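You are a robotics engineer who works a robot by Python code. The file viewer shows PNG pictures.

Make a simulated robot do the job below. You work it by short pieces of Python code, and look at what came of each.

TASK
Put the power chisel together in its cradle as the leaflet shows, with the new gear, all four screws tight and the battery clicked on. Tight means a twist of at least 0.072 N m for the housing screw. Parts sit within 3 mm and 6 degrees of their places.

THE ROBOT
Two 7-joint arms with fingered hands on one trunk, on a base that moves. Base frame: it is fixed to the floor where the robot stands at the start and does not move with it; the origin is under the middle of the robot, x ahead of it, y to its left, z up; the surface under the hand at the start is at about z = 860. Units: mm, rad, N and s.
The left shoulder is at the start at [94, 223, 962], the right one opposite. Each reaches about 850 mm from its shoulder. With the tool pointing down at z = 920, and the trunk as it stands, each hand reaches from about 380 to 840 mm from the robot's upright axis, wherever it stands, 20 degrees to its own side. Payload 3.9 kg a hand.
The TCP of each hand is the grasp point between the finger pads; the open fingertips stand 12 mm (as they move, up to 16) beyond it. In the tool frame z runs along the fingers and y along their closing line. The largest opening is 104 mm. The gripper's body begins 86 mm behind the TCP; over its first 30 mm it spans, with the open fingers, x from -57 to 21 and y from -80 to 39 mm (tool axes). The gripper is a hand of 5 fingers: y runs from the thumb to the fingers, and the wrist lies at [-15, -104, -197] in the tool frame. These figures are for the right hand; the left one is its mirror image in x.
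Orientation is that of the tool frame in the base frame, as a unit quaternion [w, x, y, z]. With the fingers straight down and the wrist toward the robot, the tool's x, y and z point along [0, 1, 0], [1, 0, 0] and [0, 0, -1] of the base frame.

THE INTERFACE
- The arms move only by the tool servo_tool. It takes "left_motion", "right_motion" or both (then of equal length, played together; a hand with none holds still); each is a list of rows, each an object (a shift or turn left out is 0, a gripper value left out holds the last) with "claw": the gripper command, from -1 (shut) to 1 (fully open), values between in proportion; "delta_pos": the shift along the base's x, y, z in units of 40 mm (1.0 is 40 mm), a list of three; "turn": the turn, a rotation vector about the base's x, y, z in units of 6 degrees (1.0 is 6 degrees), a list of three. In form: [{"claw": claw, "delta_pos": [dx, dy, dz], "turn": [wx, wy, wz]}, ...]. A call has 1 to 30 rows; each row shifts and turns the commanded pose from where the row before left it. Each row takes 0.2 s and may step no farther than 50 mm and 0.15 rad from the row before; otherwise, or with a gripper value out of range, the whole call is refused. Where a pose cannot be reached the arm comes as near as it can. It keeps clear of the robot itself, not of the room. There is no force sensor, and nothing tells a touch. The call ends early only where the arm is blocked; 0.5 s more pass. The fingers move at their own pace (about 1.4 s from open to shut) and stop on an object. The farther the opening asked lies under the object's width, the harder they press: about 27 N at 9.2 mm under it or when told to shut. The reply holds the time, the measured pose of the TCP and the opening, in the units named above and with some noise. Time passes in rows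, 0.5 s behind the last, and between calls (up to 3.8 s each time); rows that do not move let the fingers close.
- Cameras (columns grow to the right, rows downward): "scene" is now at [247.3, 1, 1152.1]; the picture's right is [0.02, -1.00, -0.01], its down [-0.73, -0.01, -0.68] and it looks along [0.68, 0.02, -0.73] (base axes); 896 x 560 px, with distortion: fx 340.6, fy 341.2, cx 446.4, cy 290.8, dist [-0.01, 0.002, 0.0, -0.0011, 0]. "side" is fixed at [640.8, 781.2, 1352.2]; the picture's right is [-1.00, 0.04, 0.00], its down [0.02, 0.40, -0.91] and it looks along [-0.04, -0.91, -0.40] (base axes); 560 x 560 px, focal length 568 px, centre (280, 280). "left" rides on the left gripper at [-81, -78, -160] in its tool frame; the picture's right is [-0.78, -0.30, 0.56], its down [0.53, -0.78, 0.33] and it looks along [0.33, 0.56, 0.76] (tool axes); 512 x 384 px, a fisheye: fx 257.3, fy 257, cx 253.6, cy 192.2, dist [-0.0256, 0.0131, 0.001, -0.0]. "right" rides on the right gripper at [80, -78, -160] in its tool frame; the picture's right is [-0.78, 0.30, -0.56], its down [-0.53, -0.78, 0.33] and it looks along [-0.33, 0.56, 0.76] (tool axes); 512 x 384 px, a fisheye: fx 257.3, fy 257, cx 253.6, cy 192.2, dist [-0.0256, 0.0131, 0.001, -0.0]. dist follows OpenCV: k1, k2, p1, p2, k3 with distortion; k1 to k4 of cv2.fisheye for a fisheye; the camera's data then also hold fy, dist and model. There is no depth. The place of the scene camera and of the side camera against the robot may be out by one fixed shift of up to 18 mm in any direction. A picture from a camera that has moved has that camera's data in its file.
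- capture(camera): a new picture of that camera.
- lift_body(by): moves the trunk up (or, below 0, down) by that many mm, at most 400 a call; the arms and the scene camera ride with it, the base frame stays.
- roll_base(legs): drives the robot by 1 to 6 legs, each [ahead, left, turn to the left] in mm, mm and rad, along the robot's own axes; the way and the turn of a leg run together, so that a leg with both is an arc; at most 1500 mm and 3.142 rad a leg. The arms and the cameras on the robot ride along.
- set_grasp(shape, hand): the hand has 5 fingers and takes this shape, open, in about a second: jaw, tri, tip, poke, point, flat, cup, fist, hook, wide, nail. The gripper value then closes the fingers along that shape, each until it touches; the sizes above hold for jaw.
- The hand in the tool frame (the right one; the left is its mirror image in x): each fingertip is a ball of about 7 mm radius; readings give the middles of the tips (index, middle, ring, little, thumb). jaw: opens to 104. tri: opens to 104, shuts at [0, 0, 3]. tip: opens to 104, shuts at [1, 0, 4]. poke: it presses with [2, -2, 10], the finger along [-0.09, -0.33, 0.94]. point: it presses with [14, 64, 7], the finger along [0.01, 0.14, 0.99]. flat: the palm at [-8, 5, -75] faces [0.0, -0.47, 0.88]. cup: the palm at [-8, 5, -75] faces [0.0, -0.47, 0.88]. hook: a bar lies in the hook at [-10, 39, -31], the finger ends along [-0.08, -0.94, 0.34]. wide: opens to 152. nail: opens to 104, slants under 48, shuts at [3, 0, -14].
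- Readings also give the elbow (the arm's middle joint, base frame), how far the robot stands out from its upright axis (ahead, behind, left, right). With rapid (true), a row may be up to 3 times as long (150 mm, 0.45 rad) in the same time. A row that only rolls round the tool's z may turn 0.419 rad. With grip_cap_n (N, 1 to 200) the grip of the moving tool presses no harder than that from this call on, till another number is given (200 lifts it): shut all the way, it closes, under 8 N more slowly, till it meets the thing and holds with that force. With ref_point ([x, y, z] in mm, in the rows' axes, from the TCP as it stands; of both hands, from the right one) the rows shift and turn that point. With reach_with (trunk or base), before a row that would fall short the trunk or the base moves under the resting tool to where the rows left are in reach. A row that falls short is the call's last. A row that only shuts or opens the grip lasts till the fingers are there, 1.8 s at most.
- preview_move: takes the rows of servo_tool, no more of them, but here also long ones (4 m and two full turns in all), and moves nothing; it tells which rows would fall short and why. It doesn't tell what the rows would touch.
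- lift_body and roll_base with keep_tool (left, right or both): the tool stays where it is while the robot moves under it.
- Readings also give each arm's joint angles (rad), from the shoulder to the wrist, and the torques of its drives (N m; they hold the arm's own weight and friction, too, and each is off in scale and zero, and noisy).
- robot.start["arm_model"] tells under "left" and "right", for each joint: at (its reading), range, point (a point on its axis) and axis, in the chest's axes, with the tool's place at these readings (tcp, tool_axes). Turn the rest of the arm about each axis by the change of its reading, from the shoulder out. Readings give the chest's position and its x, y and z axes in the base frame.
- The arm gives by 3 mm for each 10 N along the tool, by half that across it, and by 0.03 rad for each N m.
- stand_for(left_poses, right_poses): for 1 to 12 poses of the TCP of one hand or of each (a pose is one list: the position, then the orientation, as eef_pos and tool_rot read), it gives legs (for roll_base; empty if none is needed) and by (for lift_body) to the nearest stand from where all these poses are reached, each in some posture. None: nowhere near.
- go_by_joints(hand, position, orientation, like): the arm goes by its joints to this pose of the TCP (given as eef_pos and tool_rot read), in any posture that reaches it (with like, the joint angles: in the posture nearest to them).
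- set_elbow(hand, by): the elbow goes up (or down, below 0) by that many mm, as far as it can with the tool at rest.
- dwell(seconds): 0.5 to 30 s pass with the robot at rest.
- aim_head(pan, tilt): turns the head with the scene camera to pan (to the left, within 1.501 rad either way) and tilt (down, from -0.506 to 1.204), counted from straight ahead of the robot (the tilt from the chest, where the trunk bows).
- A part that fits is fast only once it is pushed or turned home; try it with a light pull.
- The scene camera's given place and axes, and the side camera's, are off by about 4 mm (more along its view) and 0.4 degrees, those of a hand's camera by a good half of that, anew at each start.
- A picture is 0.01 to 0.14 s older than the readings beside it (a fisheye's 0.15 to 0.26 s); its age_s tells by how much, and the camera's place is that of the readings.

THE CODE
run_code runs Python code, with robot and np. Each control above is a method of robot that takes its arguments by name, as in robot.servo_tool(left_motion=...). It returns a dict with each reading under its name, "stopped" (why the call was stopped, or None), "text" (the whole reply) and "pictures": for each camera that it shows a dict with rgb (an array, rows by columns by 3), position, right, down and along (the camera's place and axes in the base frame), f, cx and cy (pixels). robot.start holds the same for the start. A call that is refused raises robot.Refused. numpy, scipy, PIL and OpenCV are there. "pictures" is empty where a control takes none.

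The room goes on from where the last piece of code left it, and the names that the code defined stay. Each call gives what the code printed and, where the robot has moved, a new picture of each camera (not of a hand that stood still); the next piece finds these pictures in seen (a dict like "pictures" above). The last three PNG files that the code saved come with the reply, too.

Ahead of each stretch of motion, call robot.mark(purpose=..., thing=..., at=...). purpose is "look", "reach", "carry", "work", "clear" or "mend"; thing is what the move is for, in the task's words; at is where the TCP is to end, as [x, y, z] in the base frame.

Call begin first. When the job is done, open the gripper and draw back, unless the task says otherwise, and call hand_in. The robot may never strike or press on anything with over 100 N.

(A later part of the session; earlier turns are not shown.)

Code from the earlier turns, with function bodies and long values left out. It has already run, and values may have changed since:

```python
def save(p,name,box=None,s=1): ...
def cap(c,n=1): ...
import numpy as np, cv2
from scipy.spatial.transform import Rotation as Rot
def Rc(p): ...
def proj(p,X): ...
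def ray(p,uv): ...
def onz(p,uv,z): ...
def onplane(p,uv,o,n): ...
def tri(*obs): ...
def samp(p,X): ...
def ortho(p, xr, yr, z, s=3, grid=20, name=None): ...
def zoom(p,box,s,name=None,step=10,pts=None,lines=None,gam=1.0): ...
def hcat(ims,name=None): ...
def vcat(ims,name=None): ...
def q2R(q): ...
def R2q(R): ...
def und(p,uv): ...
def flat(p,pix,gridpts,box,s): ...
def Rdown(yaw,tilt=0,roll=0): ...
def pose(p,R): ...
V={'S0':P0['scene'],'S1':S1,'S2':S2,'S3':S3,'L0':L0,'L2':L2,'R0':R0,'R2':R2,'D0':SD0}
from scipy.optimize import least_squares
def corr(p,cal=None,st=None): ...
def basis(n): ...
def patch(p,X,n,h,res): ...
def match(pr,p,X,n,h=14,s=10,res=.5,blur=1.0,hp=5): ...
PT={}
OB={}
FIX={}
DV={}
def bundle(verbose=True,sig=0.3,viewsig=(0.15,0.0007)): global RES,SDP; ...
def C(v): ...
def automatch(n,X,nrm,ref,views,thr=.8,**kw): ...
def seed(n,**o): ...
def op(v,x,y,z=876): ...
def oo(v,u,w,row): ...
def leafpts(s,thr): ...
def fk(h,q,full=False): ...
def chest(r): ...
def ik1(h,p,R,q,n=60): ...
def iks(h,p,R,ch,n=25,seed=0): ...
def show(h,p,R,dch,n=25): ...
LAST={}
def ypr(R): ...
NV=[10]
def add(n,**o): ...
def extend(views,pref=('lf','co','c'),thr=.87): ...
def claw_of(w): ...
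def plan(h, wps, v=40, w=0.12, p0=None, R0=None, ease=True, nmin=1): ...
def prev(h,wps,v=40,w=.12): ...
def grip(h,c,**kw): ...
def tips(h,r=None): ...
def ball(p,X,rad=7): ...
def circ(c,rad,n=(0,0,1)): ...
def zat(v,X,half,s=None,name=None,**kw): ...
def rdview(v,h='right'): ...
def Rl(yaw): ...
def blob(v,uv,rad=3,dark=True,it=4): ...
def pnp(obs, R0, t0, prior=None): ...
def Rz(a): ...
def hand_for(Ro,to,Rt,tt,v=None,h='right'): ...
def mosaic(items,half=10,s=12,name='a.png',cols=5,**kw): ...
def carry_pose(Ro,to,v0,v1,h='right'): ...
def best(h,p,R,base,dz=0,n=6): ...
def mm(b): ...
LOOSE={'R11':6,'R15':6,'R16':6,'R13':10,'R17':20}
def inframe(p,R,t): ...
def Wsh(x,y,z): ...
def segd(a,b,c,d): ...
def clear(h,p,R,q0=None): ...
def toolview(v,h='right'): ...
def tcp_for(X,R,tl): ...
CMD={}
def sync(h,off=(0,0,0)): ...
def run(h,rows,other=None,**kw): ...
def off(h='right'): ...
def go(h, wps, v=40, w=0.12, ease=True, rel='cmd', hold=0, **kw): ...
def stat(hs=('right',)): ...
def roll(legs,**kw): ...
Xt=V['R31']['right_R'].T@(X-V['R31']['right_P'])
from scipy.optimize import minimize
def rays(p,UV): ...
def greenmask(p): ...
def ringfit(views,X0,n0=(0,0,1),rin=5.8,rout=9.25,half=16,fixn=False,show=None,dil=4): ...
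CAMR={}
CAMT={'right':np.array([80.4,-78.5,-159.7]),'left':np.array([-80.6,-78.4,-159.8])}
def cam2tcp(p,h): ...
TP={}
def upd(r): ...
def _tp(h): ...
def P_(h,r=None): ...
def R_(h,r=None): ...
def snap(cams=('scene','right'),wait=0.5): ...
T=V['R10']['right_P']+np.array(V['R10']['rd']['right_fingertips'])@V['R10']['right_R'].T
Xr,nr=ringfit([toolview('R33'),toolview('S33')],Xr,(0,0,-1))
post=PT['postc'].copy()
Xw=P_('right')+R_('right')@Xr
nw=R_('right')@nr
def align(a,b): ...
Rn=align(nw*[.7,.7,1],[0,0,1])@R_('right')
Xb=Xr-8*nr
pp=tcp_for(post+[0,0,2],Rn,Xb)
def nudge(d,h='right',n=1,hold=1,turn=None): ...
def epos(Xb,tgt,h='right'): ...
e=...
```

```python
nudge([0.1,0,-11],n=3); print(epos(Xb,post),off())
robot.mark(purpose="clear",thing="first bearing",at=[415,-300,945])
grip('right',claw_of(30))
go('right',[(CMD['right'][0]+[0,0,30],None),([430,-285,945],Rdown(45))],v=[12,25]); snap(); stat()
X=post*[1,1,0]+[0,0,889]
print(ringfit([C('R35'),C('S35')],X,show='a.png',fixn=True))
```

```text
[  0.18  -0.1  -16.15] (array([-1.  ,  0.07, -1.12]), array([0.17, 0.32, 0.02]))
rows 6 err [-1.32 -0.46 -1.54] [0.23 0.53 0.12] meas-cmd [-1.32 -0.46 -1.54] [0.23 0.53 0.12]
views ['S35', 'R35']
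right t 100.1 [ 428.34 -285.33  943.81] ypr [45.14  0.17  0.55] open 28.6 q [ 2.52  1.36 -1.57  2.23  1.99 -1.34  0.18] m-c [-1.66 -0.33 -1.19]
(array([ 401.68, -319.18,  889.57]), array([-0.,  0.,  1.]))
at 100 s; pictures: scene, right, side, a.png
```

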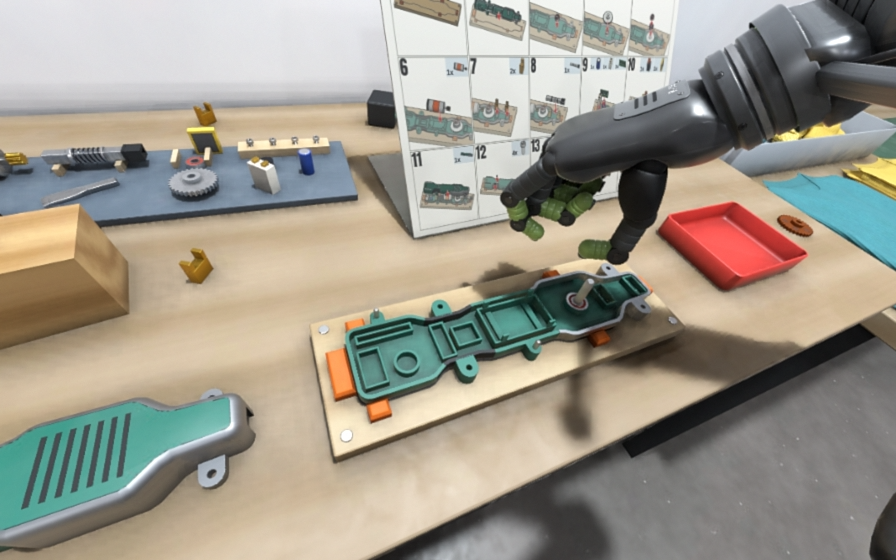

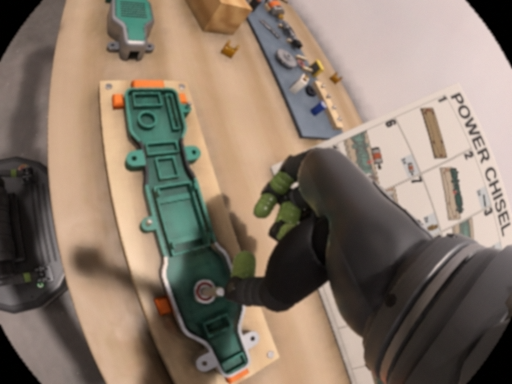

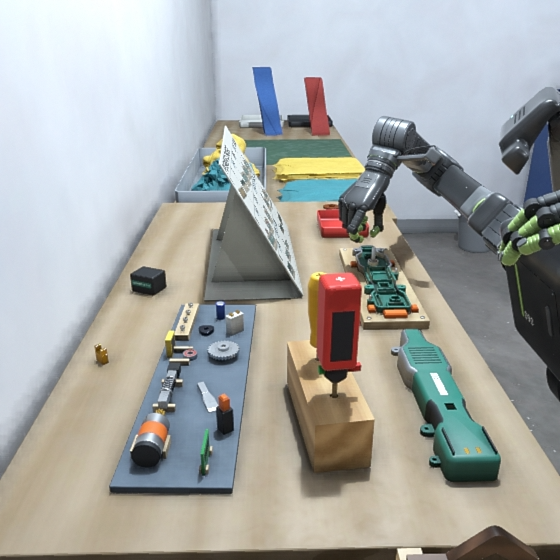

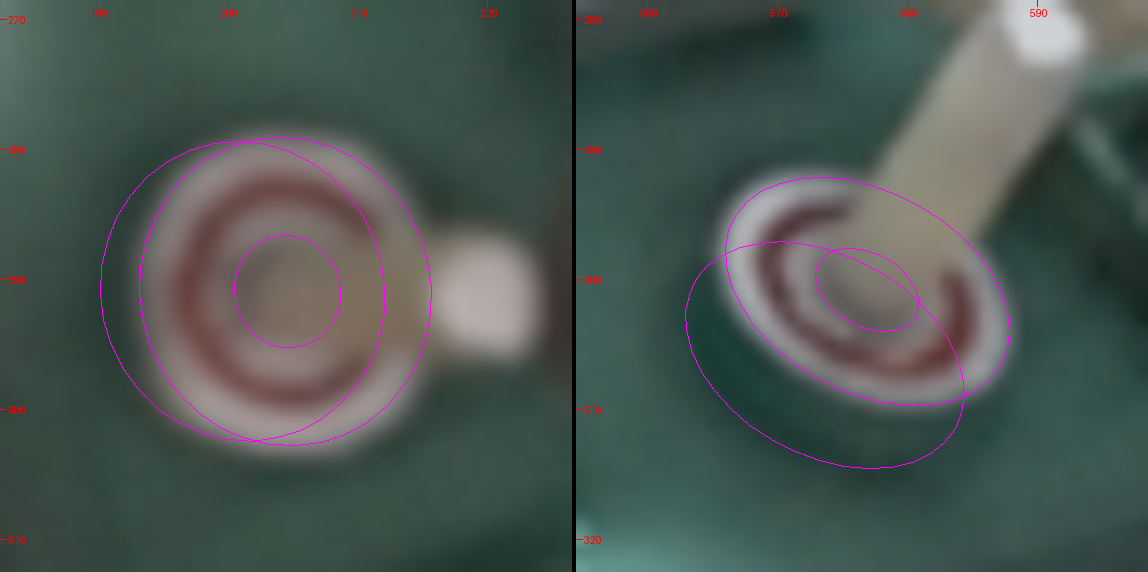

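```python
g=PT['gear']; print(g)
def at(X,z): return np.array([X[0],X[1],z],float)
L=[circ(g,9.5),circ(g,4),circ(at(g,g[2]-5),9.5),circ(at(g,g[2]-5),26),circ(at(g,g[2]-11),26),circ(at(g,868.8),8)]
hcat([zat('S20',at(g,880),36,9,lines=L,gam=.7),zat('S19',at(g,880),36,9,lines=L,gam=.7)],'a.png')
hcat([zat('R22',at(g,880),55,6,lines=L,gam=.7),zat('R31',at(g,880),28,12,lines=L,gam=.7)],'b.png')
zoom(C('S10'),(525,370,610,450),8,'c.png')
```

```text
[700.78  15.21 888.32]
at 100 s; pictures: a.png, b.png, c.png
```

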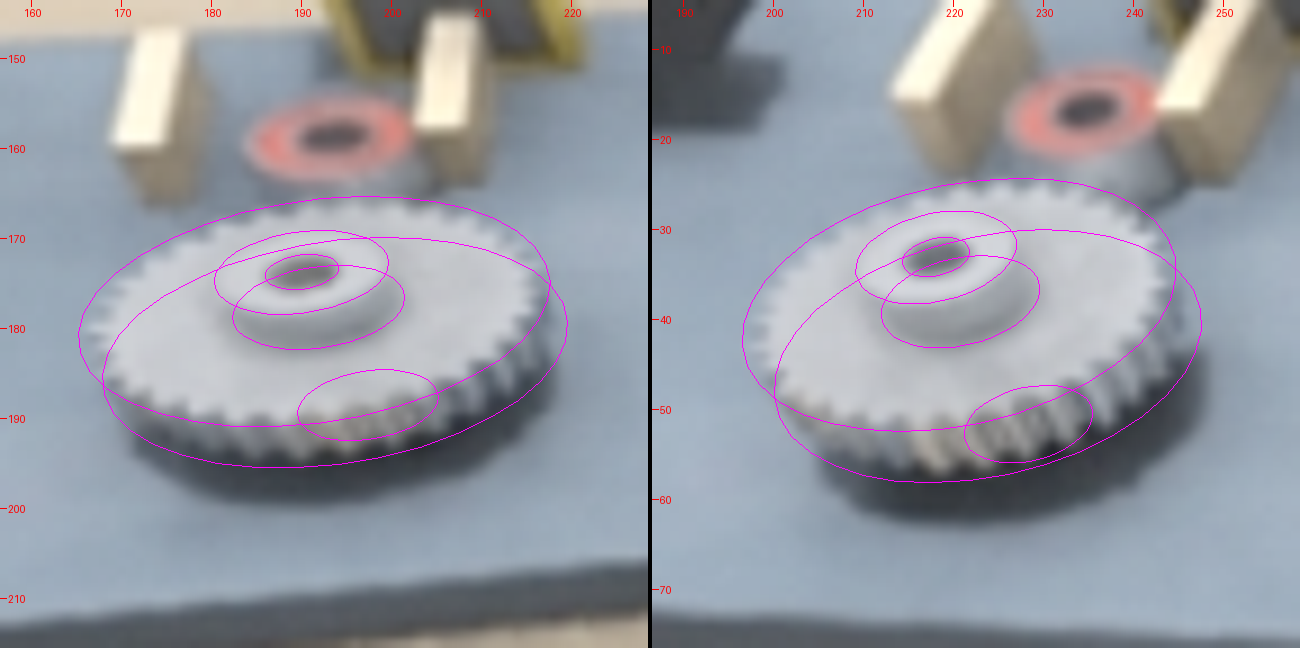

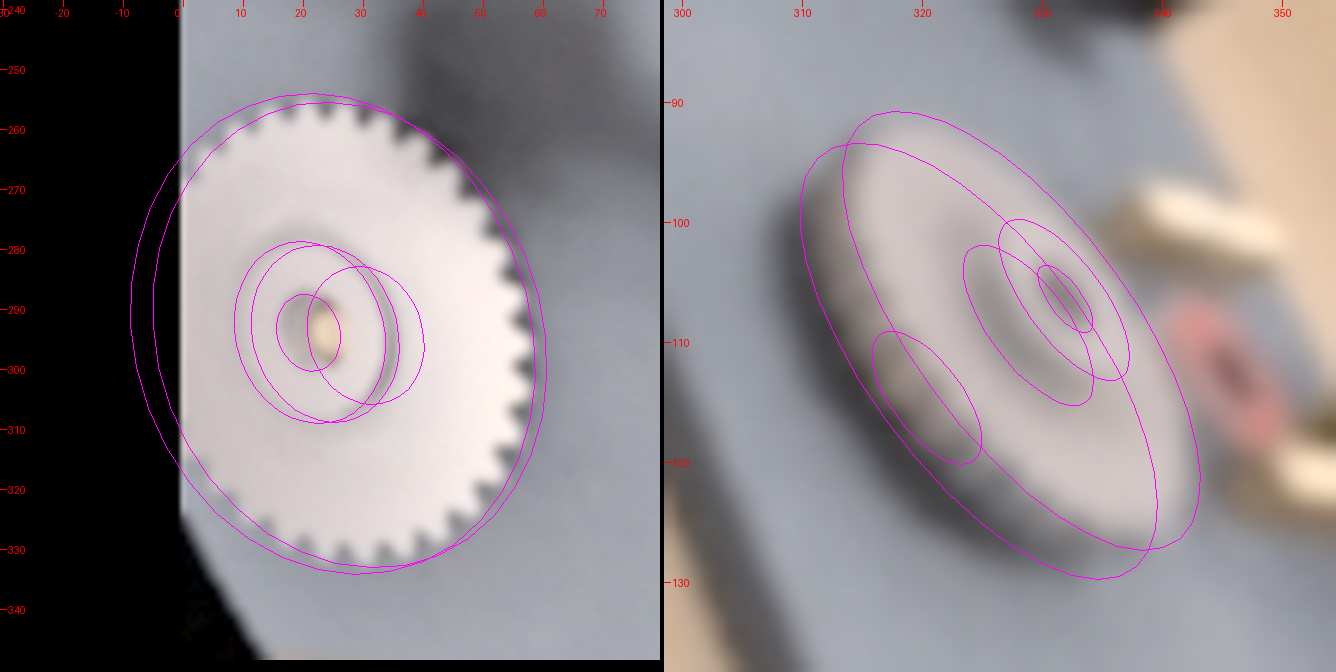

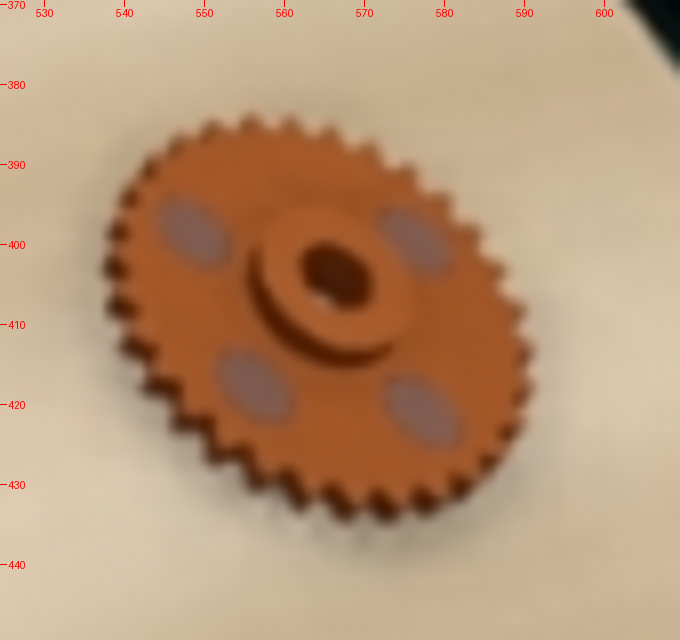

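```python
robot.mark(purpose="reach",thing="new gear",at=[701,15,884])
r=upd(robot.set_grasp(shape='tri',hand='right'))
Rp=Rdown(45); pg=tcp_for(at(g,880.2),Rp,[0,0.3,3.8])
q=None
for p in ([560,-110,955],pg): q=clear('right',p,Rp,q)
CMD['right'][0]+=np.array([-0.7,0,-0.3])
go('right',[([560,-110,955],Rp,claw_of(60)),(pg+[-12,-10,38],),(pg+[0,0,16],)],v=[40,40,12]); snap(); stat(); print(LAST['right_fingertips'])
L=[circ(g,10),circ(g,4),circ(at(g,g[2]-5),25.3)]
hcat([zat(v,at(g,885),45,7,lines=L,gam=.7) for v in ('R36','S36')],'a.png')
```

```text
[ 560 -110  955] ikerr 0.000 q [ 2.41  0.67 -1.66  1.8   1.81 -1.11  0.4 ] elbow [ 358. -459. 1100.] {}
[701.  15. 884.] ikerr 0.000 q [ 2.17  0.14 -1.7   1.08  1.77 -1.    0.16] elbow [ 440. -299. 1056.] {}
rows 14 err [ 0.07 -1.89  0.36] [0.27 0.23 0.1 ] meas-cmd [ 0.07 -1.89  0.36] [0.27 0.23 0.1 ]
views ['S36', 'R36']
right t 105.8 [700.55  12.96 900.57] ypr [45.09 -0.03  0.34] open 58.8 q [ 2.22  0.15 -1.71  1.08  1.82 -1.01  0.16] m-c [-0.02 -2.04  0.57]
[[9.0, 36.8, 3.9], [-9.1, 37.0, 4.2], [-24.9, -7.1, -55.8], [-35.8, -8.1, -62.3], [-0.3, -37.6, 3.7]]
at 106 s; pictures: scene, right, side, a.png
```

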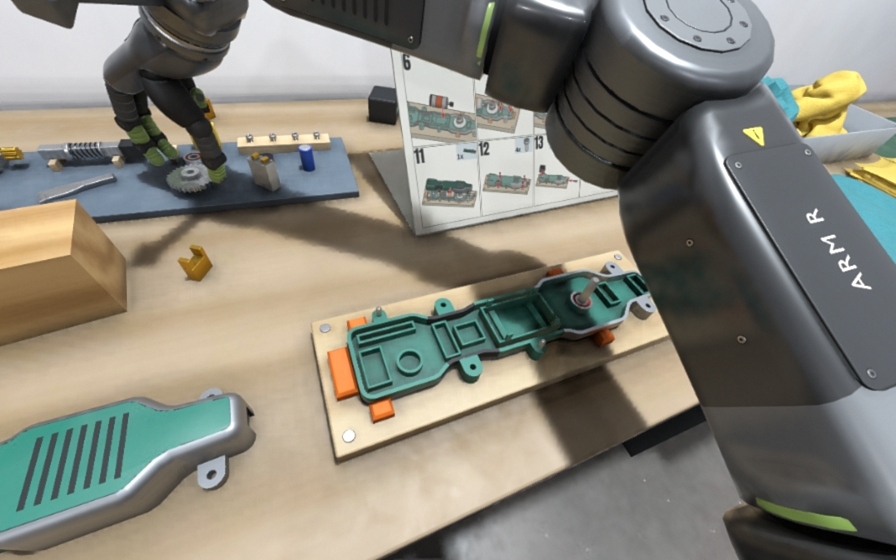

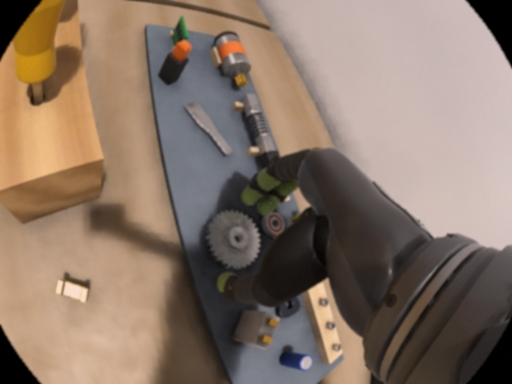

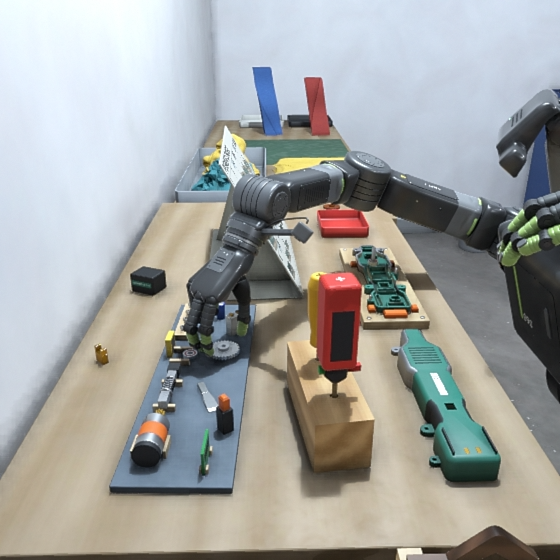

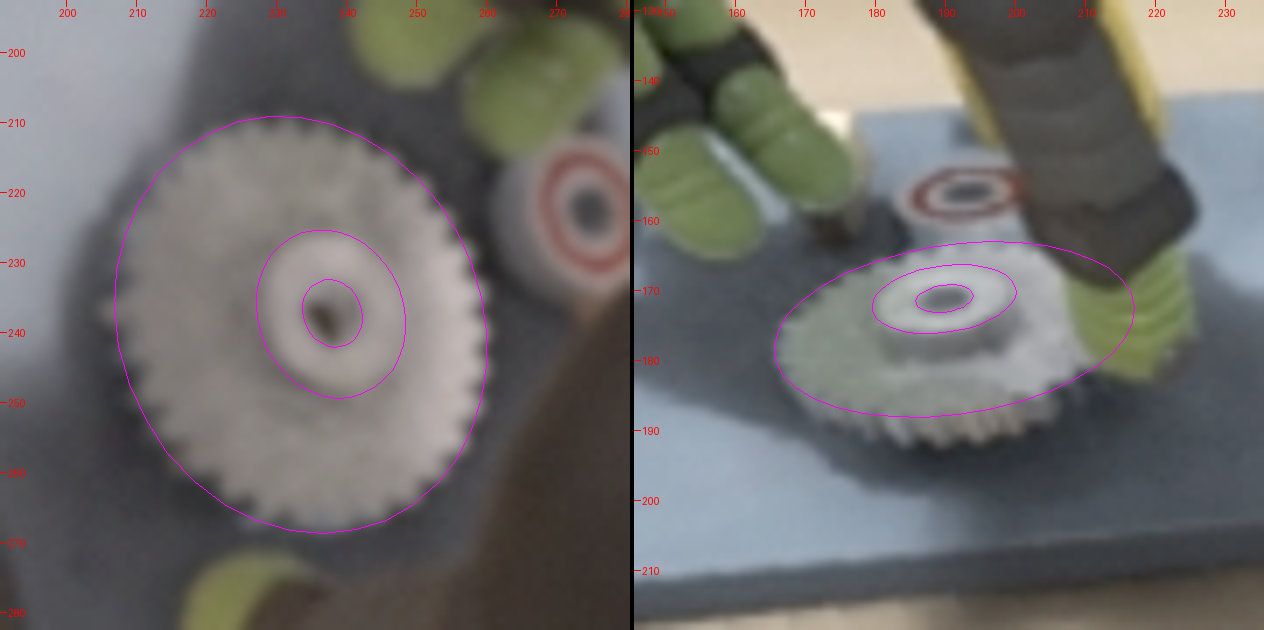

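```python
def descend(h,tgt,steps=(0,),v=6,Xb=(0,0,0),gain=1.0):
    # bring tool point Xb to tgt; each step is a height above tgt, lateral error trimmed on the way
    for s in steps:
        e=epos(Xb,np.array(tgt)+[0,0,s],h); n=max(1,int(np.ceil(abs(e[2])/v)))
        nudge([-e[0]*gain,-e[1]*gain,-e[2]],h,n=n)
        print('step',s,'err',epos(Xb,np.array(tgt)+[0,0,s],h),'m-c',off(h)[0])
descend('right',pg-[0,0,0.3],(0,))
grip('right',-1,grip_cap_n=10); stat(); print(LAST['right_fingertips'])
robot.mark(purpose="carry",thing="new gear",at=[402,-320,905])
Xg=R_('right').T@(g-P_('right')); print(Xg)
go('right',[(CMD['right'][0]+[0,0,30],)],v=8); snap(); stat(); print(LAST['right_fingertips'])
n=np.array([0,0,-1.]); L=[circ(Xg,10),circ(Xg,4),circ(Xg-5*n,25.3),circ(Xg-10.5*n,25.3)]
hcat([zat(toolview(v),Xg,42,8,lines=L,gam=.7) for v in ('R37','S37')],'a.png')
```

```text
step 0 err [-1.27  1.44 -0.86] m-c [-1.28 -0.6  -0.29]
right t 108.3 [699.23  16.51 883.06] ypr [45.12 -0.07  0.24] open 41.6 q [ 2.2   0.15 -1.72  1.1   1.79 -0.98  0.18] m-c [-1.35 -0.53 -0.07]
[[9.3, 26.9, 4.1], [-9.0, 28.2, 4.1], [-24.9, -6.6, -60.2], [-35.9, -8.1, -64.9], [1.0, -31.1, 2.9]]
[-1.99  0.18 -5.27]
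rows 6 err [ 0.95 -0.13 -0.17] None meas-cmd [ 0.95 -0.13 -0.17] [0.25 0.22 0.18]
views ['S37', 'R37']
right t 110.7 [701.64  16.78 913.13] ypr [45.16 -0.05  0.31] open 41.0 q [ 2.21  0.13 -1.69  1.05  1.82 -1.03  0.14] m-c [ 1.06 -0.25  0.  ]
[[9.3, 26.9, 4.1], [-8.5, 27.8, 3.9], [-24.3, -5.2, -65.1], [-37.2, -5.8, -71.9], [1.0, -31.1, 2.9]]
at 111 s; pictures: scene, right, side, a.png
```

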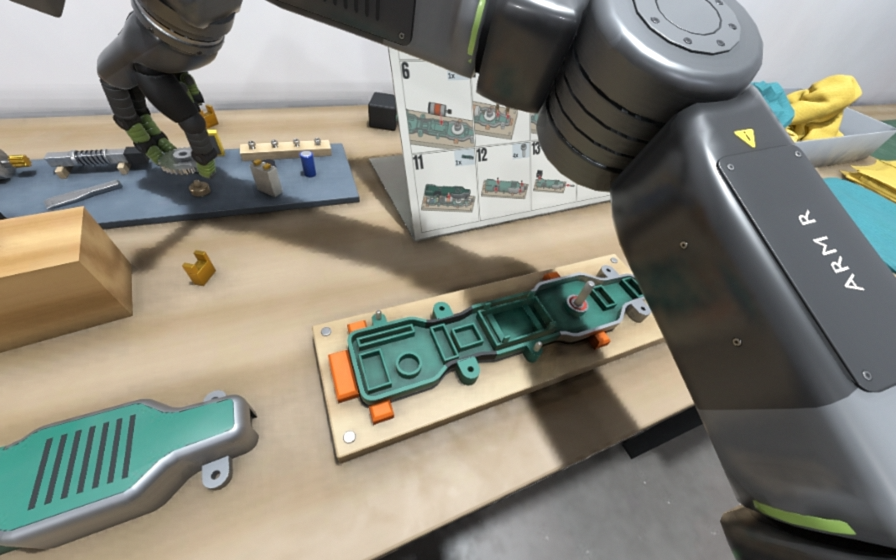

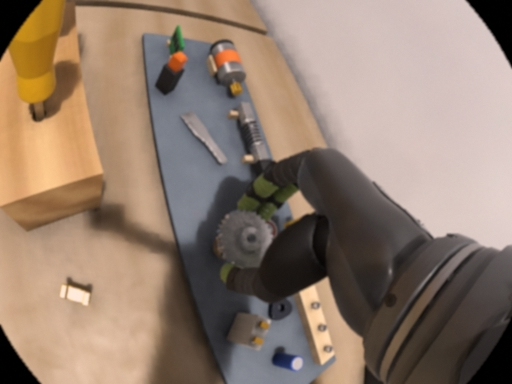

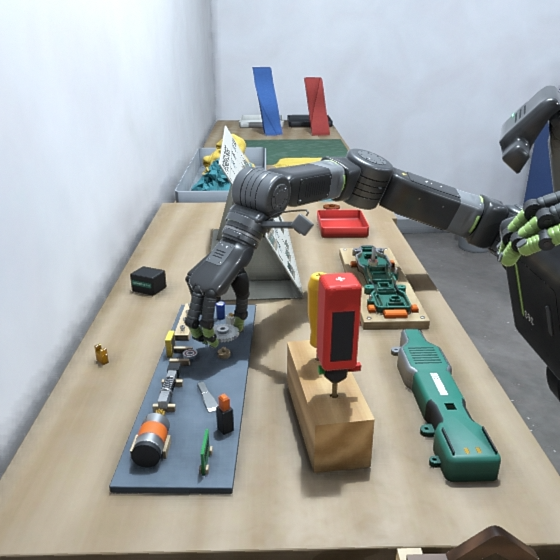

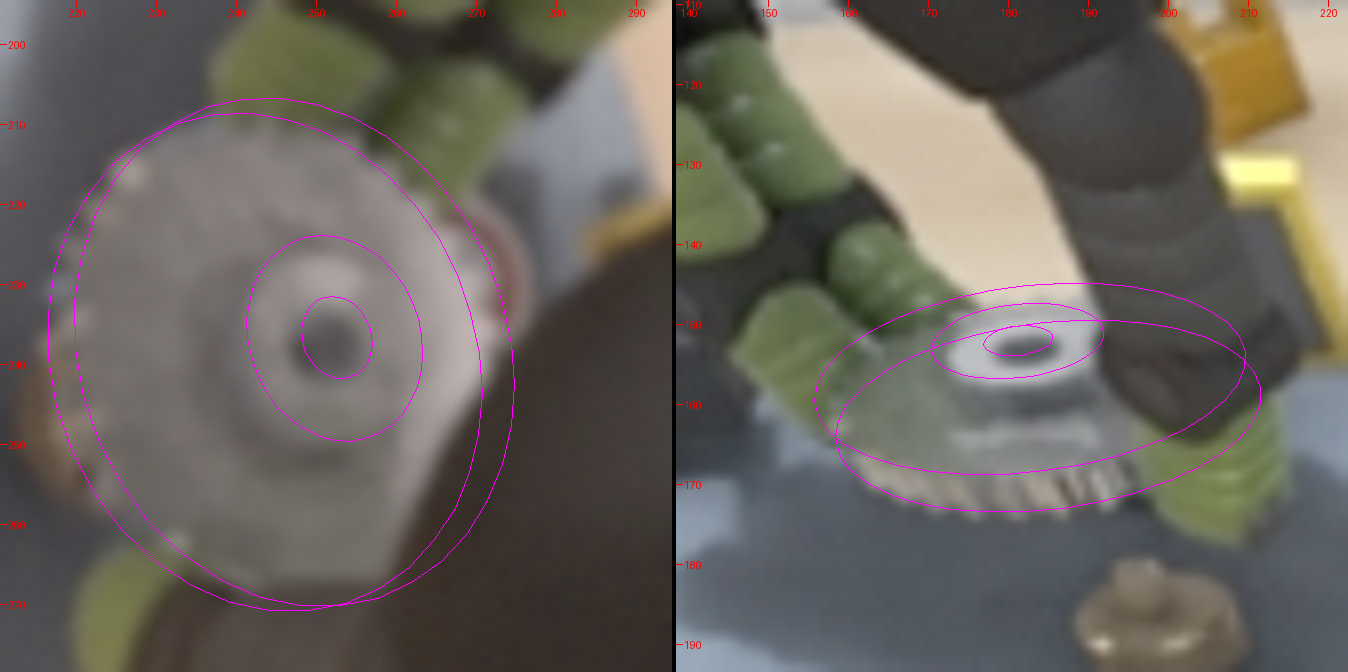

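```python
Xg=np.array([-2,-1.2,-4.8])
pp=tcp_for(post+[0,0,10.5+8],Rp,Xg)
go('right',[([660,-10,945],Rp),([540,-130,950],),([420,-295,948],),(pp,)],v=[25,38,38,10]); snap(); stat(); print(LAST['right_fingertips'])
L=[circ(Xg,10),circ(Xg,4),circ(Xg-5*n,25.3),circ(Xg-10.5*n,25.3)]
hcat([zat(toolview(v),Xg,36,10,lines=L,gam=.7) for v in ('R38','S38')],'a.png')
```

```text
rows 18 err [ 0.09 -2.01 -0.12] [0.18 0.1  0.01] meas-cmd [ 0.09 -2.01 -0.12] [0.18 0.1  0.01]
views ['S38', 'R38']
right t 116.0 [ 401.59 -319.19  931.61] ypr [45.02 -0.06  0.2 ] open 41.1 q [ 2.56  1.52 -1.58  2.28  2.02 -1.39  0.09] m-c [-0.3  -1.47 -0.01]
[[9.3, 26.9, 4.1], [-8.9, 27.3, 4.4], [-24.3, -5.2, -65.1], [-37.2, -5.8, -71.9], [0.5, -28.5, 2.8]]
at 116 s; pictures: scene, right, side, a.png
```

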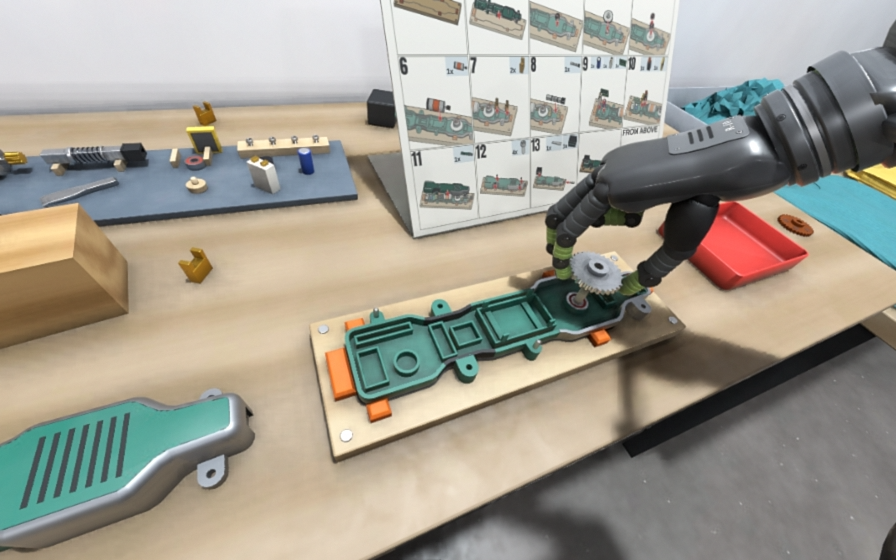

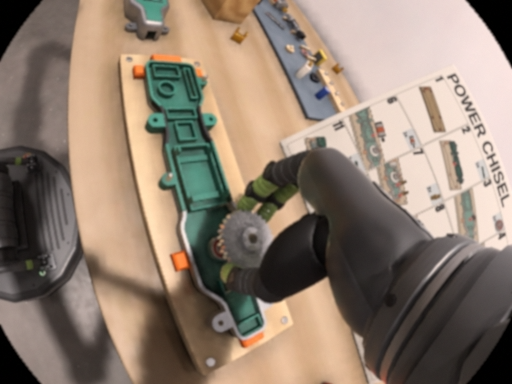

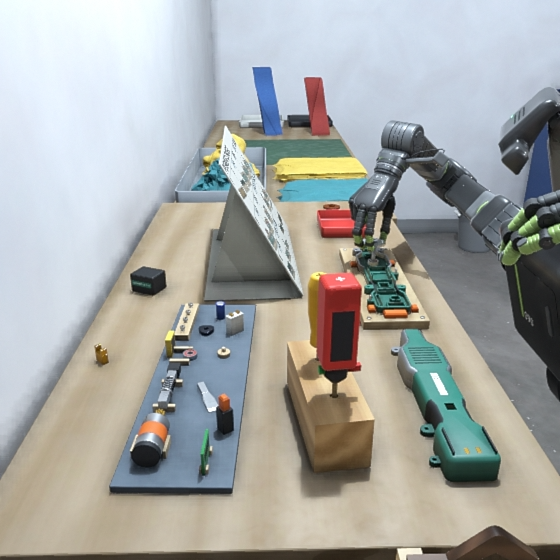

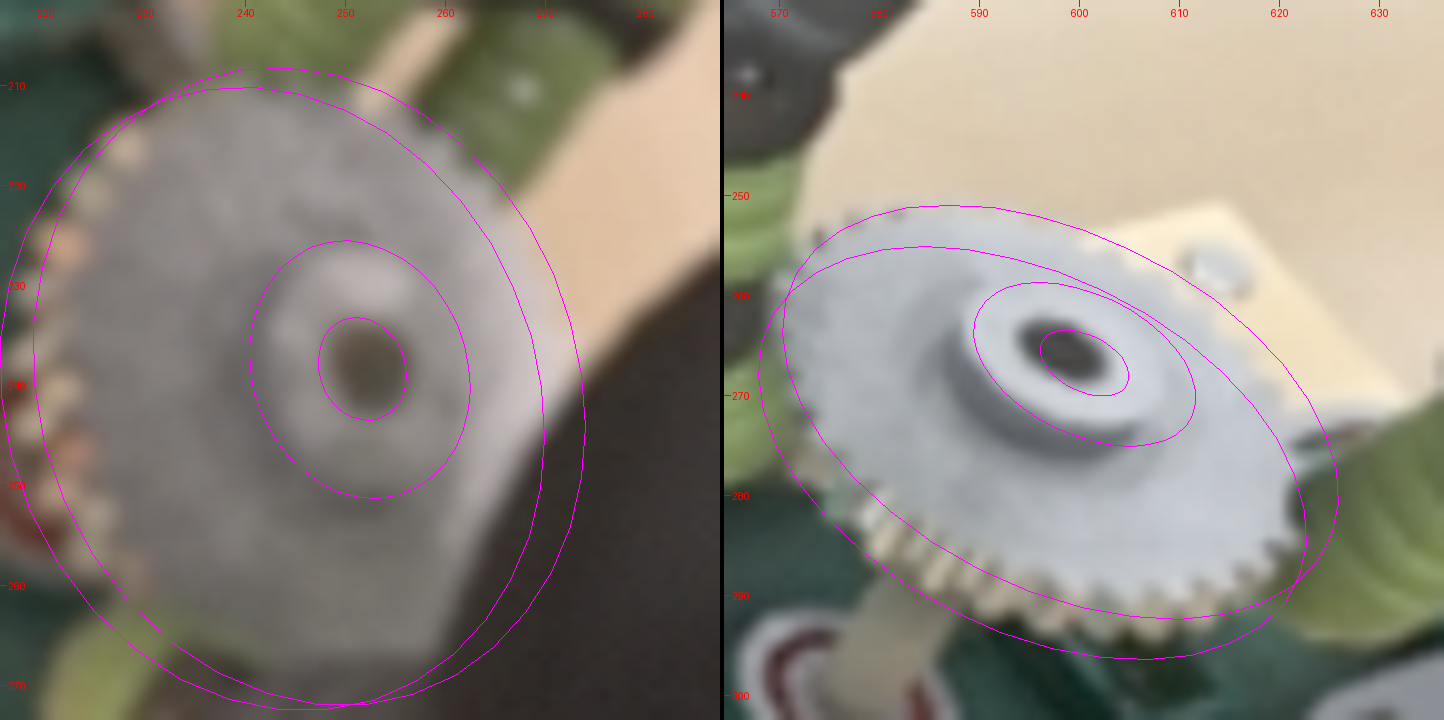

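```python
open('fit.py','w').write('''
from scipy.ndimage import map_coordinates
def arc(c,rad,a0=0,a1=360,n=None):
    n=n or max(6,int(rad*np.radians(a1-a0)/1.0)); t=np.radians(np.linspace(a0,a1,n))[:,None]
    return np.array(c,float)+rad*np.hstack([np.cos(t),np.sin(t),0*t])
def seg(a,b,trim=1.0):
    a=np.array(a,float); b=np.array(b,float); L=np.linalg.norm(b-a); t=np.linspace(trim/L,1-trim/L,max(3,int(L)))[:,None]; return a+t*(b-a)
def edgefit(vc,R0,t0,sig=(3,3,3,.1,.1,.1),rng=(3,2,1.5,1.2),mask=True,thr=.035,verbose=True):
    # vc: list of (view dict, [curves in the part frame]); sig: prior on shift and turn (part frame)
    R=R0.copy(); t=np.array(t0,float); x=np.zeros(6); sig=np.array(sig,float)
    def pose(x): return R0@Rot.from_rotvec(x[3:]).as_matrix(), np.array(t0,float)+R0@x[:3]
    IM=[]
    for p,cs in vc:
        g=np.log(p['rgb'].astype(np.float32)+12); g=cv2.GaussianBlur(g,(0,0),.6)
        m=cv2.dilate(greenmask(p).astype(np.uint8),np.ones((3,3))) if mask else np.zeros(g.shape[:2],np.uint8)
        IM.append((g,m))
    for rg in rng:
        R,t=pose(x); D=[]
        for (p,cs),(g,m) in zip(vc,IM):
            for c in cs:
                uv=proj(p,c@R.T+t); tg=np.gradient(uv,axis=0); tg/=np.linalg.norm(tg,axis=1)[:,None]+1e-9; nr=np.stack([-tg[:,1],tg[:,0]],1)
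                s=np.arange(-rg-.5,rg+.51,.1); Q=uv[:,None]+s[None,:,None]*nr[:,None]
                I=np.stack([map_coordinates(g[...,k],[Q[...,1],Q[...,0]],order=3,prefilter=True,mode='nearest') if False else cv2.remap(g[...,k],Q[...,0].astype(np.float32),Q[...,1].astype(np.float32),cv2.INTER_CUBIC) for k in range(3)],-1)
                G=np.linalg.norm(I[:,10:]-I[:,:-10],axis=-1); s2=s[5:-5]; j=G.argmax(1); pk=G.max(1)
                H,Wd=m.shape; ok=(j>0)&(j<len(s2)-1)&(pk>thr*1.7)&(m[np.clip(np.round(uv[:,1]).astype(int),0,H-1),np.clip(np.round(uv[:,0]).astype(int),0,Wd-1)]==0)
                if ok.any(): D.append((p,c[ok],uv[ok]+s2[j[ok]][:,None]*nr[ok],nr[ok],np.minimum(pk[ok]/.25,1)**.5))
        def f(x):
            R,t=pose(x); return np.concatenate([((proj(p,c@R.T+t)-q)*nr).sum(1)*w/.5 for p,c,q,nr,w in D]+[x/sig])
        s=least_squares(f,x,loss='soft_l1',f_scale=.6,x_scale=[1,1,1,.03,.03,.03]); x=s.x
    sd=np.sqrt(np.diag(np.linalg.inv(s.jac.T@s.jac)))
    if verbose: print('edgefit n',len(s.fun)-6,'med',np.median(abs(s.fun)).round(2),'d',x[:3],np.degrees(x[3:]),'sd',sd[:3],np.degrees(sd[3:]))
    return pose(x)
def boxe(sx,sy,z0,z1,cx=0,cy=0):
    P=lambda i,j,z:np.array([cx+i*sx/2,cy+j*sy/2,z]); E=[]
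    for z in (z0,z1): E+=[[P(-1,-1,z),P(1,-1,z)],[P(1,-1,z),P(1,1,z)],[P(1,1,z),P(-1,1,z)],[P(-1,1,z),P(-1,-1,z)]]
    return E+[[P(i,j,z0),P(i,j,z1)] for i in (-1,1) for j in (-1,1)]
def boxvis(p,R,t,sx,sy,z0,z1,cx=0,cy=0,bottom=True):
    c=R.T@(p['position']-t); lo=np.array([cx-sx/2,cy-sy/2,z0]); hi=np.array([cx+sx/2,cy+sy/2,z1]); out=[]
    for a,b in boxe(sx,sy,z0,z1,cx,cy):
        vis=any(abs(a[k]-b[k])<1e-6 and ((abs(a[k]-lo[k])<1e-6 and c[k]<lo[k]) or (abs(a[k]-hi[k])<1e-6 and c[k]>hi[k])) for k in range(3))
        if vis and (bottom or a[2]+b[2]>2*z0+1e-6): out.append(seg(a,b))
    return out
def overlay(vc,R,t,half=36,s=10,name='a.png',gam=.7,extra=(),c=(0,0,0)):
    return hcat([zat(p,t+R@np.array(c,float),half,s,lines=[k@R.T+t for k in cs]+list(extra),gam=gam) for p,cs in vc],name)
''')
exec(open('fit.py').read())
Xw,e=tri((C('R38'),(252.1,238.3)),(C('S38'),(598.4,265.4))); print(Xw,e,R_('right').T@(Xw-P_('right')))
cs=[arc((0,0,0),4),arc((0,0,0),10),arc((0,0,-5),24.2)]
vc=[(C('R38'),cs),(C('S38'),cs)]
Rg_,tg=edgefit(vc,np.eye(3),Xw,sig=(1,1,1,.1,.1,.001)); print(tg,Rg_[:,2])
overlay(vc,Rg_,tg)
```

```text
[ 404.2 -321.5  935.2] [[0.8, -0.3], [0.2, 0.7]] [-3.47  0.21 -3.61]
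edgefit n 293 med 0.75 d [-0.36  0.63  0.86] [2.15 0.09 0.  ] sd [0.14 0.14 0.16] [0.33 0.38 0.06]
[ 403.84 -320.87  936.06] [ 0.   -0.04  1.  ]
at 116 s; pictures: a.png
```

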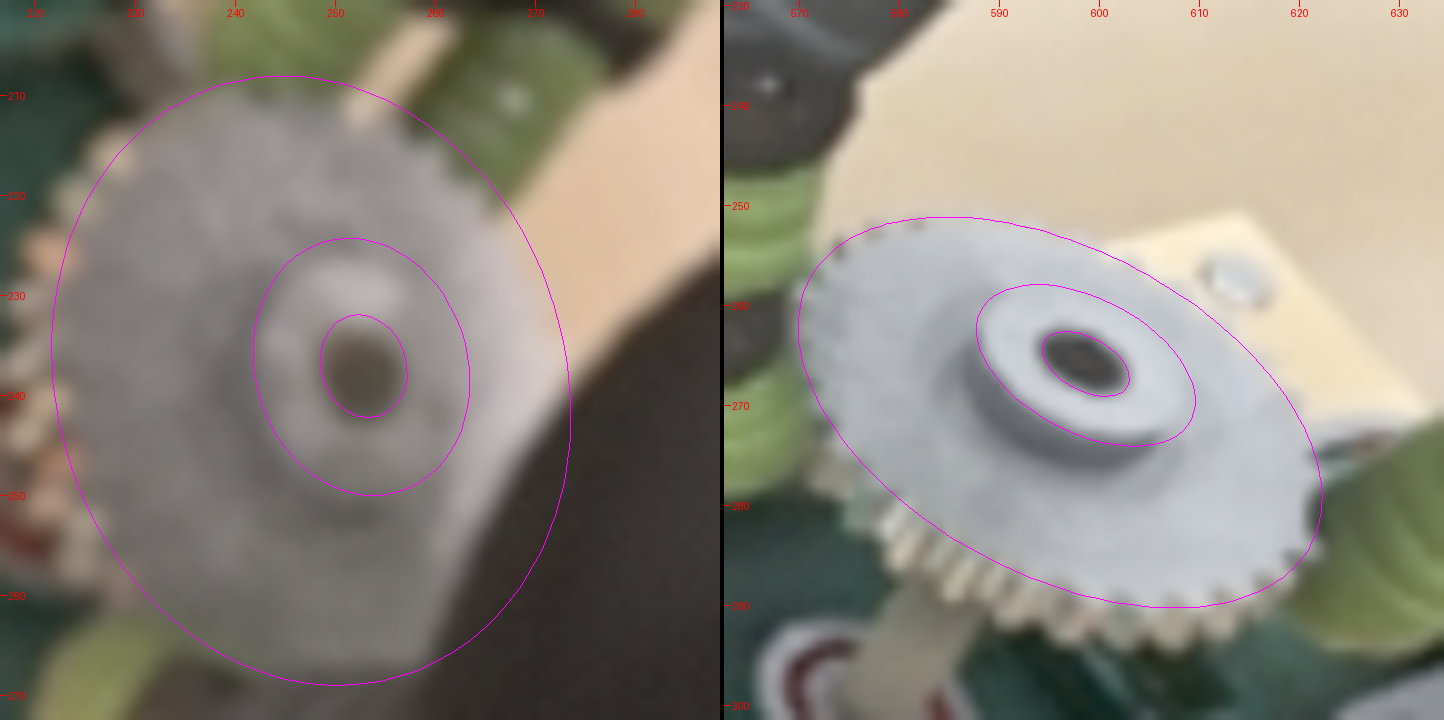

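```python
def holefit(v,X,rad=2.05,show=False):
    # dark round hole in a level face: fit by template in the plane
    p=C(v); t=np.arange(-5,5.01,.25); A,B=np.meshgrid(t,t); Wd=np.asarray(X)+np.stack([A,B,0*A],-1)
    uv=proj(p,Wd); H,Wi=p['rgb'].shape[:2]
    if uv.min()<1 or uv[...,0].max()>Wi-2 or uv[...,1].max()>H-2: return None
    g=np.log(samp(p,Wd).astype(float).mean(-1)+10); d=np.linalg.norm(p['position']-X)/p['f']
    def f(x):
        r=np.hypot(A-x[0],B-x[1]); m=1/(1+np.exp((r-rad)/(0.5*d))); w=(r<4.3)
        M=np.stack([m[w],np.ones(w.sum()),A[w],B[w]],1); k=np.linalg.lstsq(M,g[w],rcond=None)[0]; return np.sqrt(np.mean((M@k-g[w])**2)),k[0]
    s=minimize(lambda x:f(x)[0]/max(-f(x)[1],.02),[0,0],method='Nelder-Mead',options=dict(initial_simplex=[[0,0],[.7,0],[0,.7]],xatol=.02,fatol=1e-4))
    e,k=f(s.x)
    if k>-0.3 or e/-k>.11 or np.hypot(*s.x)>2.2: return None
    return proj(p,np.asarray(X)+[s.x[0],s.x[1],0])
def autoholes(views,names=('FLc','FRc','RLc','RRc')):
    for v in views:
        o=[]
        for n in names:
            uv=holefit(v,PT[n])
            if uv is not None: OB[(n,v)]=uv; o.append((n,(uv-proj(C(v),PT[n])).round(1).tolist()))
        print(v,o)
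autoholes(['S19','R19','S20','R20','S25','R25','R26','S33','R33','S34','R34','S35','R35','S36','S38','R38'])
add('gear38',R38=(252.1,238.3),S38=(598.4,265.4)); add('gear',R36=(237.7,237.4),R22=(21.8,294))
extend(['S33','S35','S38','R38','R35','R33'],pref=('lf',))
for n in list(FIX): FIX.pop(n)
TIPOB={k:OB.pop(k) for k in [k for k in OB if k[0].startswith('t10')]}
bundle(sig=.2)
for n in ['postc','FLc','RLc','cA','cD','matFR','bA','gear','gear38']: print(n,PT[n],SDP[n],[(k[1],round(float(v),1)) for k,v in RES.items() if k[0]==n and v>.35])
print({v:(DV[v]*[1,1,1,57,57,57]).round(2).tolist() for v in ('S38','R38')})
```

```text
S19 [('FLc', [-0.0, 0.0]), ('FRc', [0.3, 0.1]), ('RLc', [-0.0, 0.1]), ('RRc', [0.0, -0.0])]
R19 [('FLc', [0.4, 0.3]), ('FRc', [0.3, -0.1]), ('RLc', [0.1, 0.1]), ('RRc', [-0.0, -0.0])]
S20 [('FLc', [-0.1, 0.0]), ('FRc', [0.3, 0.0]), ('RLc', [0.1, 0.2]), ('RRc', [0.1, 0.2])]
R20 [('RLc', [-0.2, 0.6]), ('RRc', [-0.8, 0.9])]
numpy/_core/fromnumeric.py:3860: RuntimeWarning: Mean of empty slice.
  return _methods._mean(a, axis=axis, dtype=dtype,
numpy/_core/_methods.py:144: RuntimeWarning: invalid value encountered in scalar divide
  ret = ret.dtype.type(ret / rcount)
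S25 [('FLc', [-0.1, 0.1]), ('RLc', [0.0, 0.2]), ('RRc', [-0.0, -0.0])]
R25 [('FLc', [-0.5, 0.0]), ('FRc', [-0.8, -0.2]), ('RLc', [-0.6, 0.3]), ('RRc', [-0.8, 0.0])]
R26 []
S33 [('FLc', [-0.1, 0.1]), ('RLc', [-0.1, 0.1]), ('RRc', [0.0, -0.1])]
R33 [('FLc', [1.2, 0.5]), ('RLc', [0.6, 0.9]), ('RRc', [0.7, 0.9])]
S34 [('FLc', [-0.1, 0.2]), ('FRc', [0.1, -0.1]), ('RLc', [-0.0, 0.2]), ('RRc', [0.0, -0.0])]
R34 [('FLc', [-0.5, 0.5]), ('RLc', [-0.7, 0.2]), ('RRc', [-0.4, 0.0])]
S35 [('FLc', [0.2, 0.3]), ('FRc', [0.6, 0.1]), ('RLc', [0.2, 0.2]), ('RRc', [0.3, 0.1])]
R35 [('FLc', [-0.2, 0.0]), ('FRc', [-0.4, 0.1]), ('RLc', [-0.3, 0.2]), ('RRc', [-0.4, 0.0])]
S36 [('FLc', [0.3, 0.3]), ('FRc', [0.6, 0.1]), ('RLc', [0.2, 0.3]), ('RRc', [0.3, 0.1])]
S38 [('FLc', [0.3, 0.3]), ('RLc', [0.3, 0.2]), ('RRc', [0.3, 0.1])]
R38 [('FLc', [-0.8, 1.8]), ('RLc', [-1.0, 1.2]), ('RRc', [-0.6, 1.1])]
added 268
scene [-1.7  -2.19  0.2 ] [-0.2  -0.02  0.1 ] sd [0.22 0.31 0.26] [0.03 0.02 0.02]
left [ 2.67  0.48 -0.17] [ 0.16 -0.22 -0.02] sd [0.46 0.39 0.46] [0.05 0.05 0.03]
right [ 2.24 -0.03 -4.46] [ 0.02 -0.    0.02] sd [0.38 0.28 0.43] [0.03 0.03 0.02]
side [-3.89 13.17 -3.  ] [ 0.08  0.02 -0.03] sd [4.7  4.84 5.51] [0.27 0.27 0.22]
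shift [  3.28   1.44 -12.07] [0.27 0.25 0.7 ]
{}
{'D0': (2, 0.01), 'L0': (14, 0.07), 'L10': (47, 0.09), 'L2': (90, 0.08), 'R0': (52, 0.15), 'R10': (4, 0.14), 'R11': (4, 0.09), 'R14': (1, 0.2), 'R15': (3, 0.08), 'R16': (2, 0.02), 'R19': (35, 0.1), 'R2': (43, 0.14), 'R20': (2, 0.37), 'R21': (20, 0.09), 'R22': (1, 0.47), 'R25': (4, 0.18), 'R26': (1, 0.01), 'R33': (36, 0.12), 'R34': (3, 0.11), 'R35': (24, 0.1), 'R36': (1, 0.1), 'R38': (36, 0.15), 'S0': (55, 0.07), 'S1': (76, 0.08), 'S10': (49, 0.1), 'S14': (21, 0.09), 'S15': (21, 0.06), 'S16': (1, 0.04), 'S19': (32, 0.13), 'S2': (115, 0.17), 'S20': (48, 0.09), 'S21': (28, 0.04), 'S25': (3, 0.03), 'S26': (1, 0.01), 'S3': (83, 0.09), 'S33': (69, 0.04), 'S34': (4, 0.07), 'S35': (53, 0.05), 'S36': (4, 0.04), 'S38': (72, 0.05)}
postc [ 402.16 -319.84  918.7 ] [0.23 0.19 0.68] []
FLc [ 373.33 -381.44  891.61] [0.17 0.19 0.63] [('R33', 1.0), ('R38', 0.6), ('S38', 0.4)]
RLc [ 372.68 -184.24  891.66] [0.16 0.15 0.6 ] [('R33', 0.5), ('R38', 0.4)]
cA [453.78 -84.19 878.12] [0.2  0.2  0.61] []
cD [ 353.62 -415.79  878.38] [0.16 0.16 0.63] [('R0', 0.4)]
matFR [ 650.94 -162.37  869.12] [0.28 0.23 0.59] [('S20', 0.7)]
bA [753.62  17.23 877.82] [0.3  0.23 0.6 ] []
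gear [701.05  15.57 888.53] [0.21 0.2  0.58] [('R22', 0.5)]
gear38 [ 403.62 -320.69  936.54] [0.34 0.25 0.72] [('S38', 0.6)]
{'S38': [-0.06, 0.04, -0.0, -0.0, -0.01, -0.01], 'R38': [0.28, -0.25, 0.36, -0.08, 0.03, -0.02]}
at 116 s; pictures: none, as the robot has not moved
```

```python
for k in [k for k in OB if k[0]=='gear38']: del OB[k]
for v in V:
    if v[0]=='R' and int(v[1:])>=20: LOOSE[v]=4
p0=P_('right'); snap(wait=1.0); print(P_('right')-p0)
autoholes(['S39','R39']); extend(['S39','R39'],pref=('lf',))
bundle(sig=.2)
print({v:(DV[v]*[1,1,1,57,57,57]).round(2).tolist() for v in ('S39','R39','R38','R33')})
post=PT['postc'].copy(); print(post)
def N(v): return corr(V[v])   # nominal pose, for things that ride with the hand
mosaic([('R39',(252,238)),('S39',(598,265))],half=8,s=30,name='b.png')
print(blob('R39',(252,238),5),blob('S39',(598.4,265.4),5))
print(tri((N('R39'),blob('R39',(252,238),5)),(C('S39'),blob('S39',(598.4,265.4),5))))
```

```text
views ['S39', 'R39']
[-0.  0. -0.]
S39 [('FLc', [0.3, 0.1]), ('RLc', [0.2, 0.0]), ('RRc', [0.1, 0.0])]
R39 [('FLc', [-0.7, 1.2]), ('RLc', [-0.6, 0.7]), ('RRc', [-0.4, 0.8])]
added 100
scene [-1.64 -2.09  0.21] [-0.18 -0.02  0.11] sd [0.22 0.31 0.26] [0.03 0.02 0.02]
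left [ 2.43  0.32 -0.26] [ 0.17 -0.23 -0.02] sd [0.67 0.51 0.87] [0.05 0.05 0.03]
right [ 2.67 -0.28 -4.45] [0.01 0.06 0.04] sd [0.67 0.39 0.83] [0.04 0.03 0.03]
side [-3.88 13.02 -3.21] [ 0.08  0.02 -0.02] sd [4.7  4.91 5.52] [0.27 0.27 0.22]
shift [  3.42   1.55 -11.69] [0.28 0.26 1.17]
{}
{'D0': (2, 0.01), 'L0': (14, 0.08), 'L10': (47, 0.09), 'L2': (90, 0.08), 'R0': (52, 0.15), 'R10': (4, 0.13), 'R11': (4, 0.1), 'R14': (1, 0.14), 'R15': (3, 0.1), 'R16': (2, 0.02), 'R19': (35, 0.13), 'R2': (43, 0.15), 'R20': (2, 0.3), 'R21': (20, 0.07), 'R22': (1, 0.04), 'R25': (4, 0.09), 'R26': (1, 0.0), 'R33': (36, 0.08), 'R34': (3, 0.06), 'R35': (24, 0.08), 'R36': (1, 0.0), 'R38': (35, 0.09), 'R39': (35, 0.11), 'S0': (55, 0.08), 'S1': (76, 0.08), 'S10': (49, 0.09), 'S14': (21, 0.09), 'S15': (21, 0.06), 'S16': (1, 0.05), 'S19': (32, 0.13), 'S2': (115, 0.17), 'S20': (48, 0.09), 'S21': (28, 0.04), 'S25': (3, 0.03), 'S26': (1, 0.0), 'S3': (83, 0.1), 'S33': (69, 0.05), 'S34': (4, 0.06), 'S35': (53, 0.05), 'S36': (4, 0.05), 'S38': (71, 0.04), 'S39': (71, 0.04)}
{'S39': [-0.06, 0.02, 0.01, -0.0, -0.01, -0.01], 'R39': [0.22, -0.2, 0.24, -0.07, 0.0, -0.03], 'R38': [0.49, -0.24, 0.45, -0.09, 0.03, -0.06], 'R33': [-1.0, -0.15, -0.89, 0.0, -0.04, -0.02]}
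[ 402.2  -319.79  918.96]
[252.63 238.49] [598.38 265.61]
(array([ 404.2, -321.3,  936.3]), [[0.3, -0.1], [0.1, 0.2]])
at 117 s; pictures: scene, side, b.png
```

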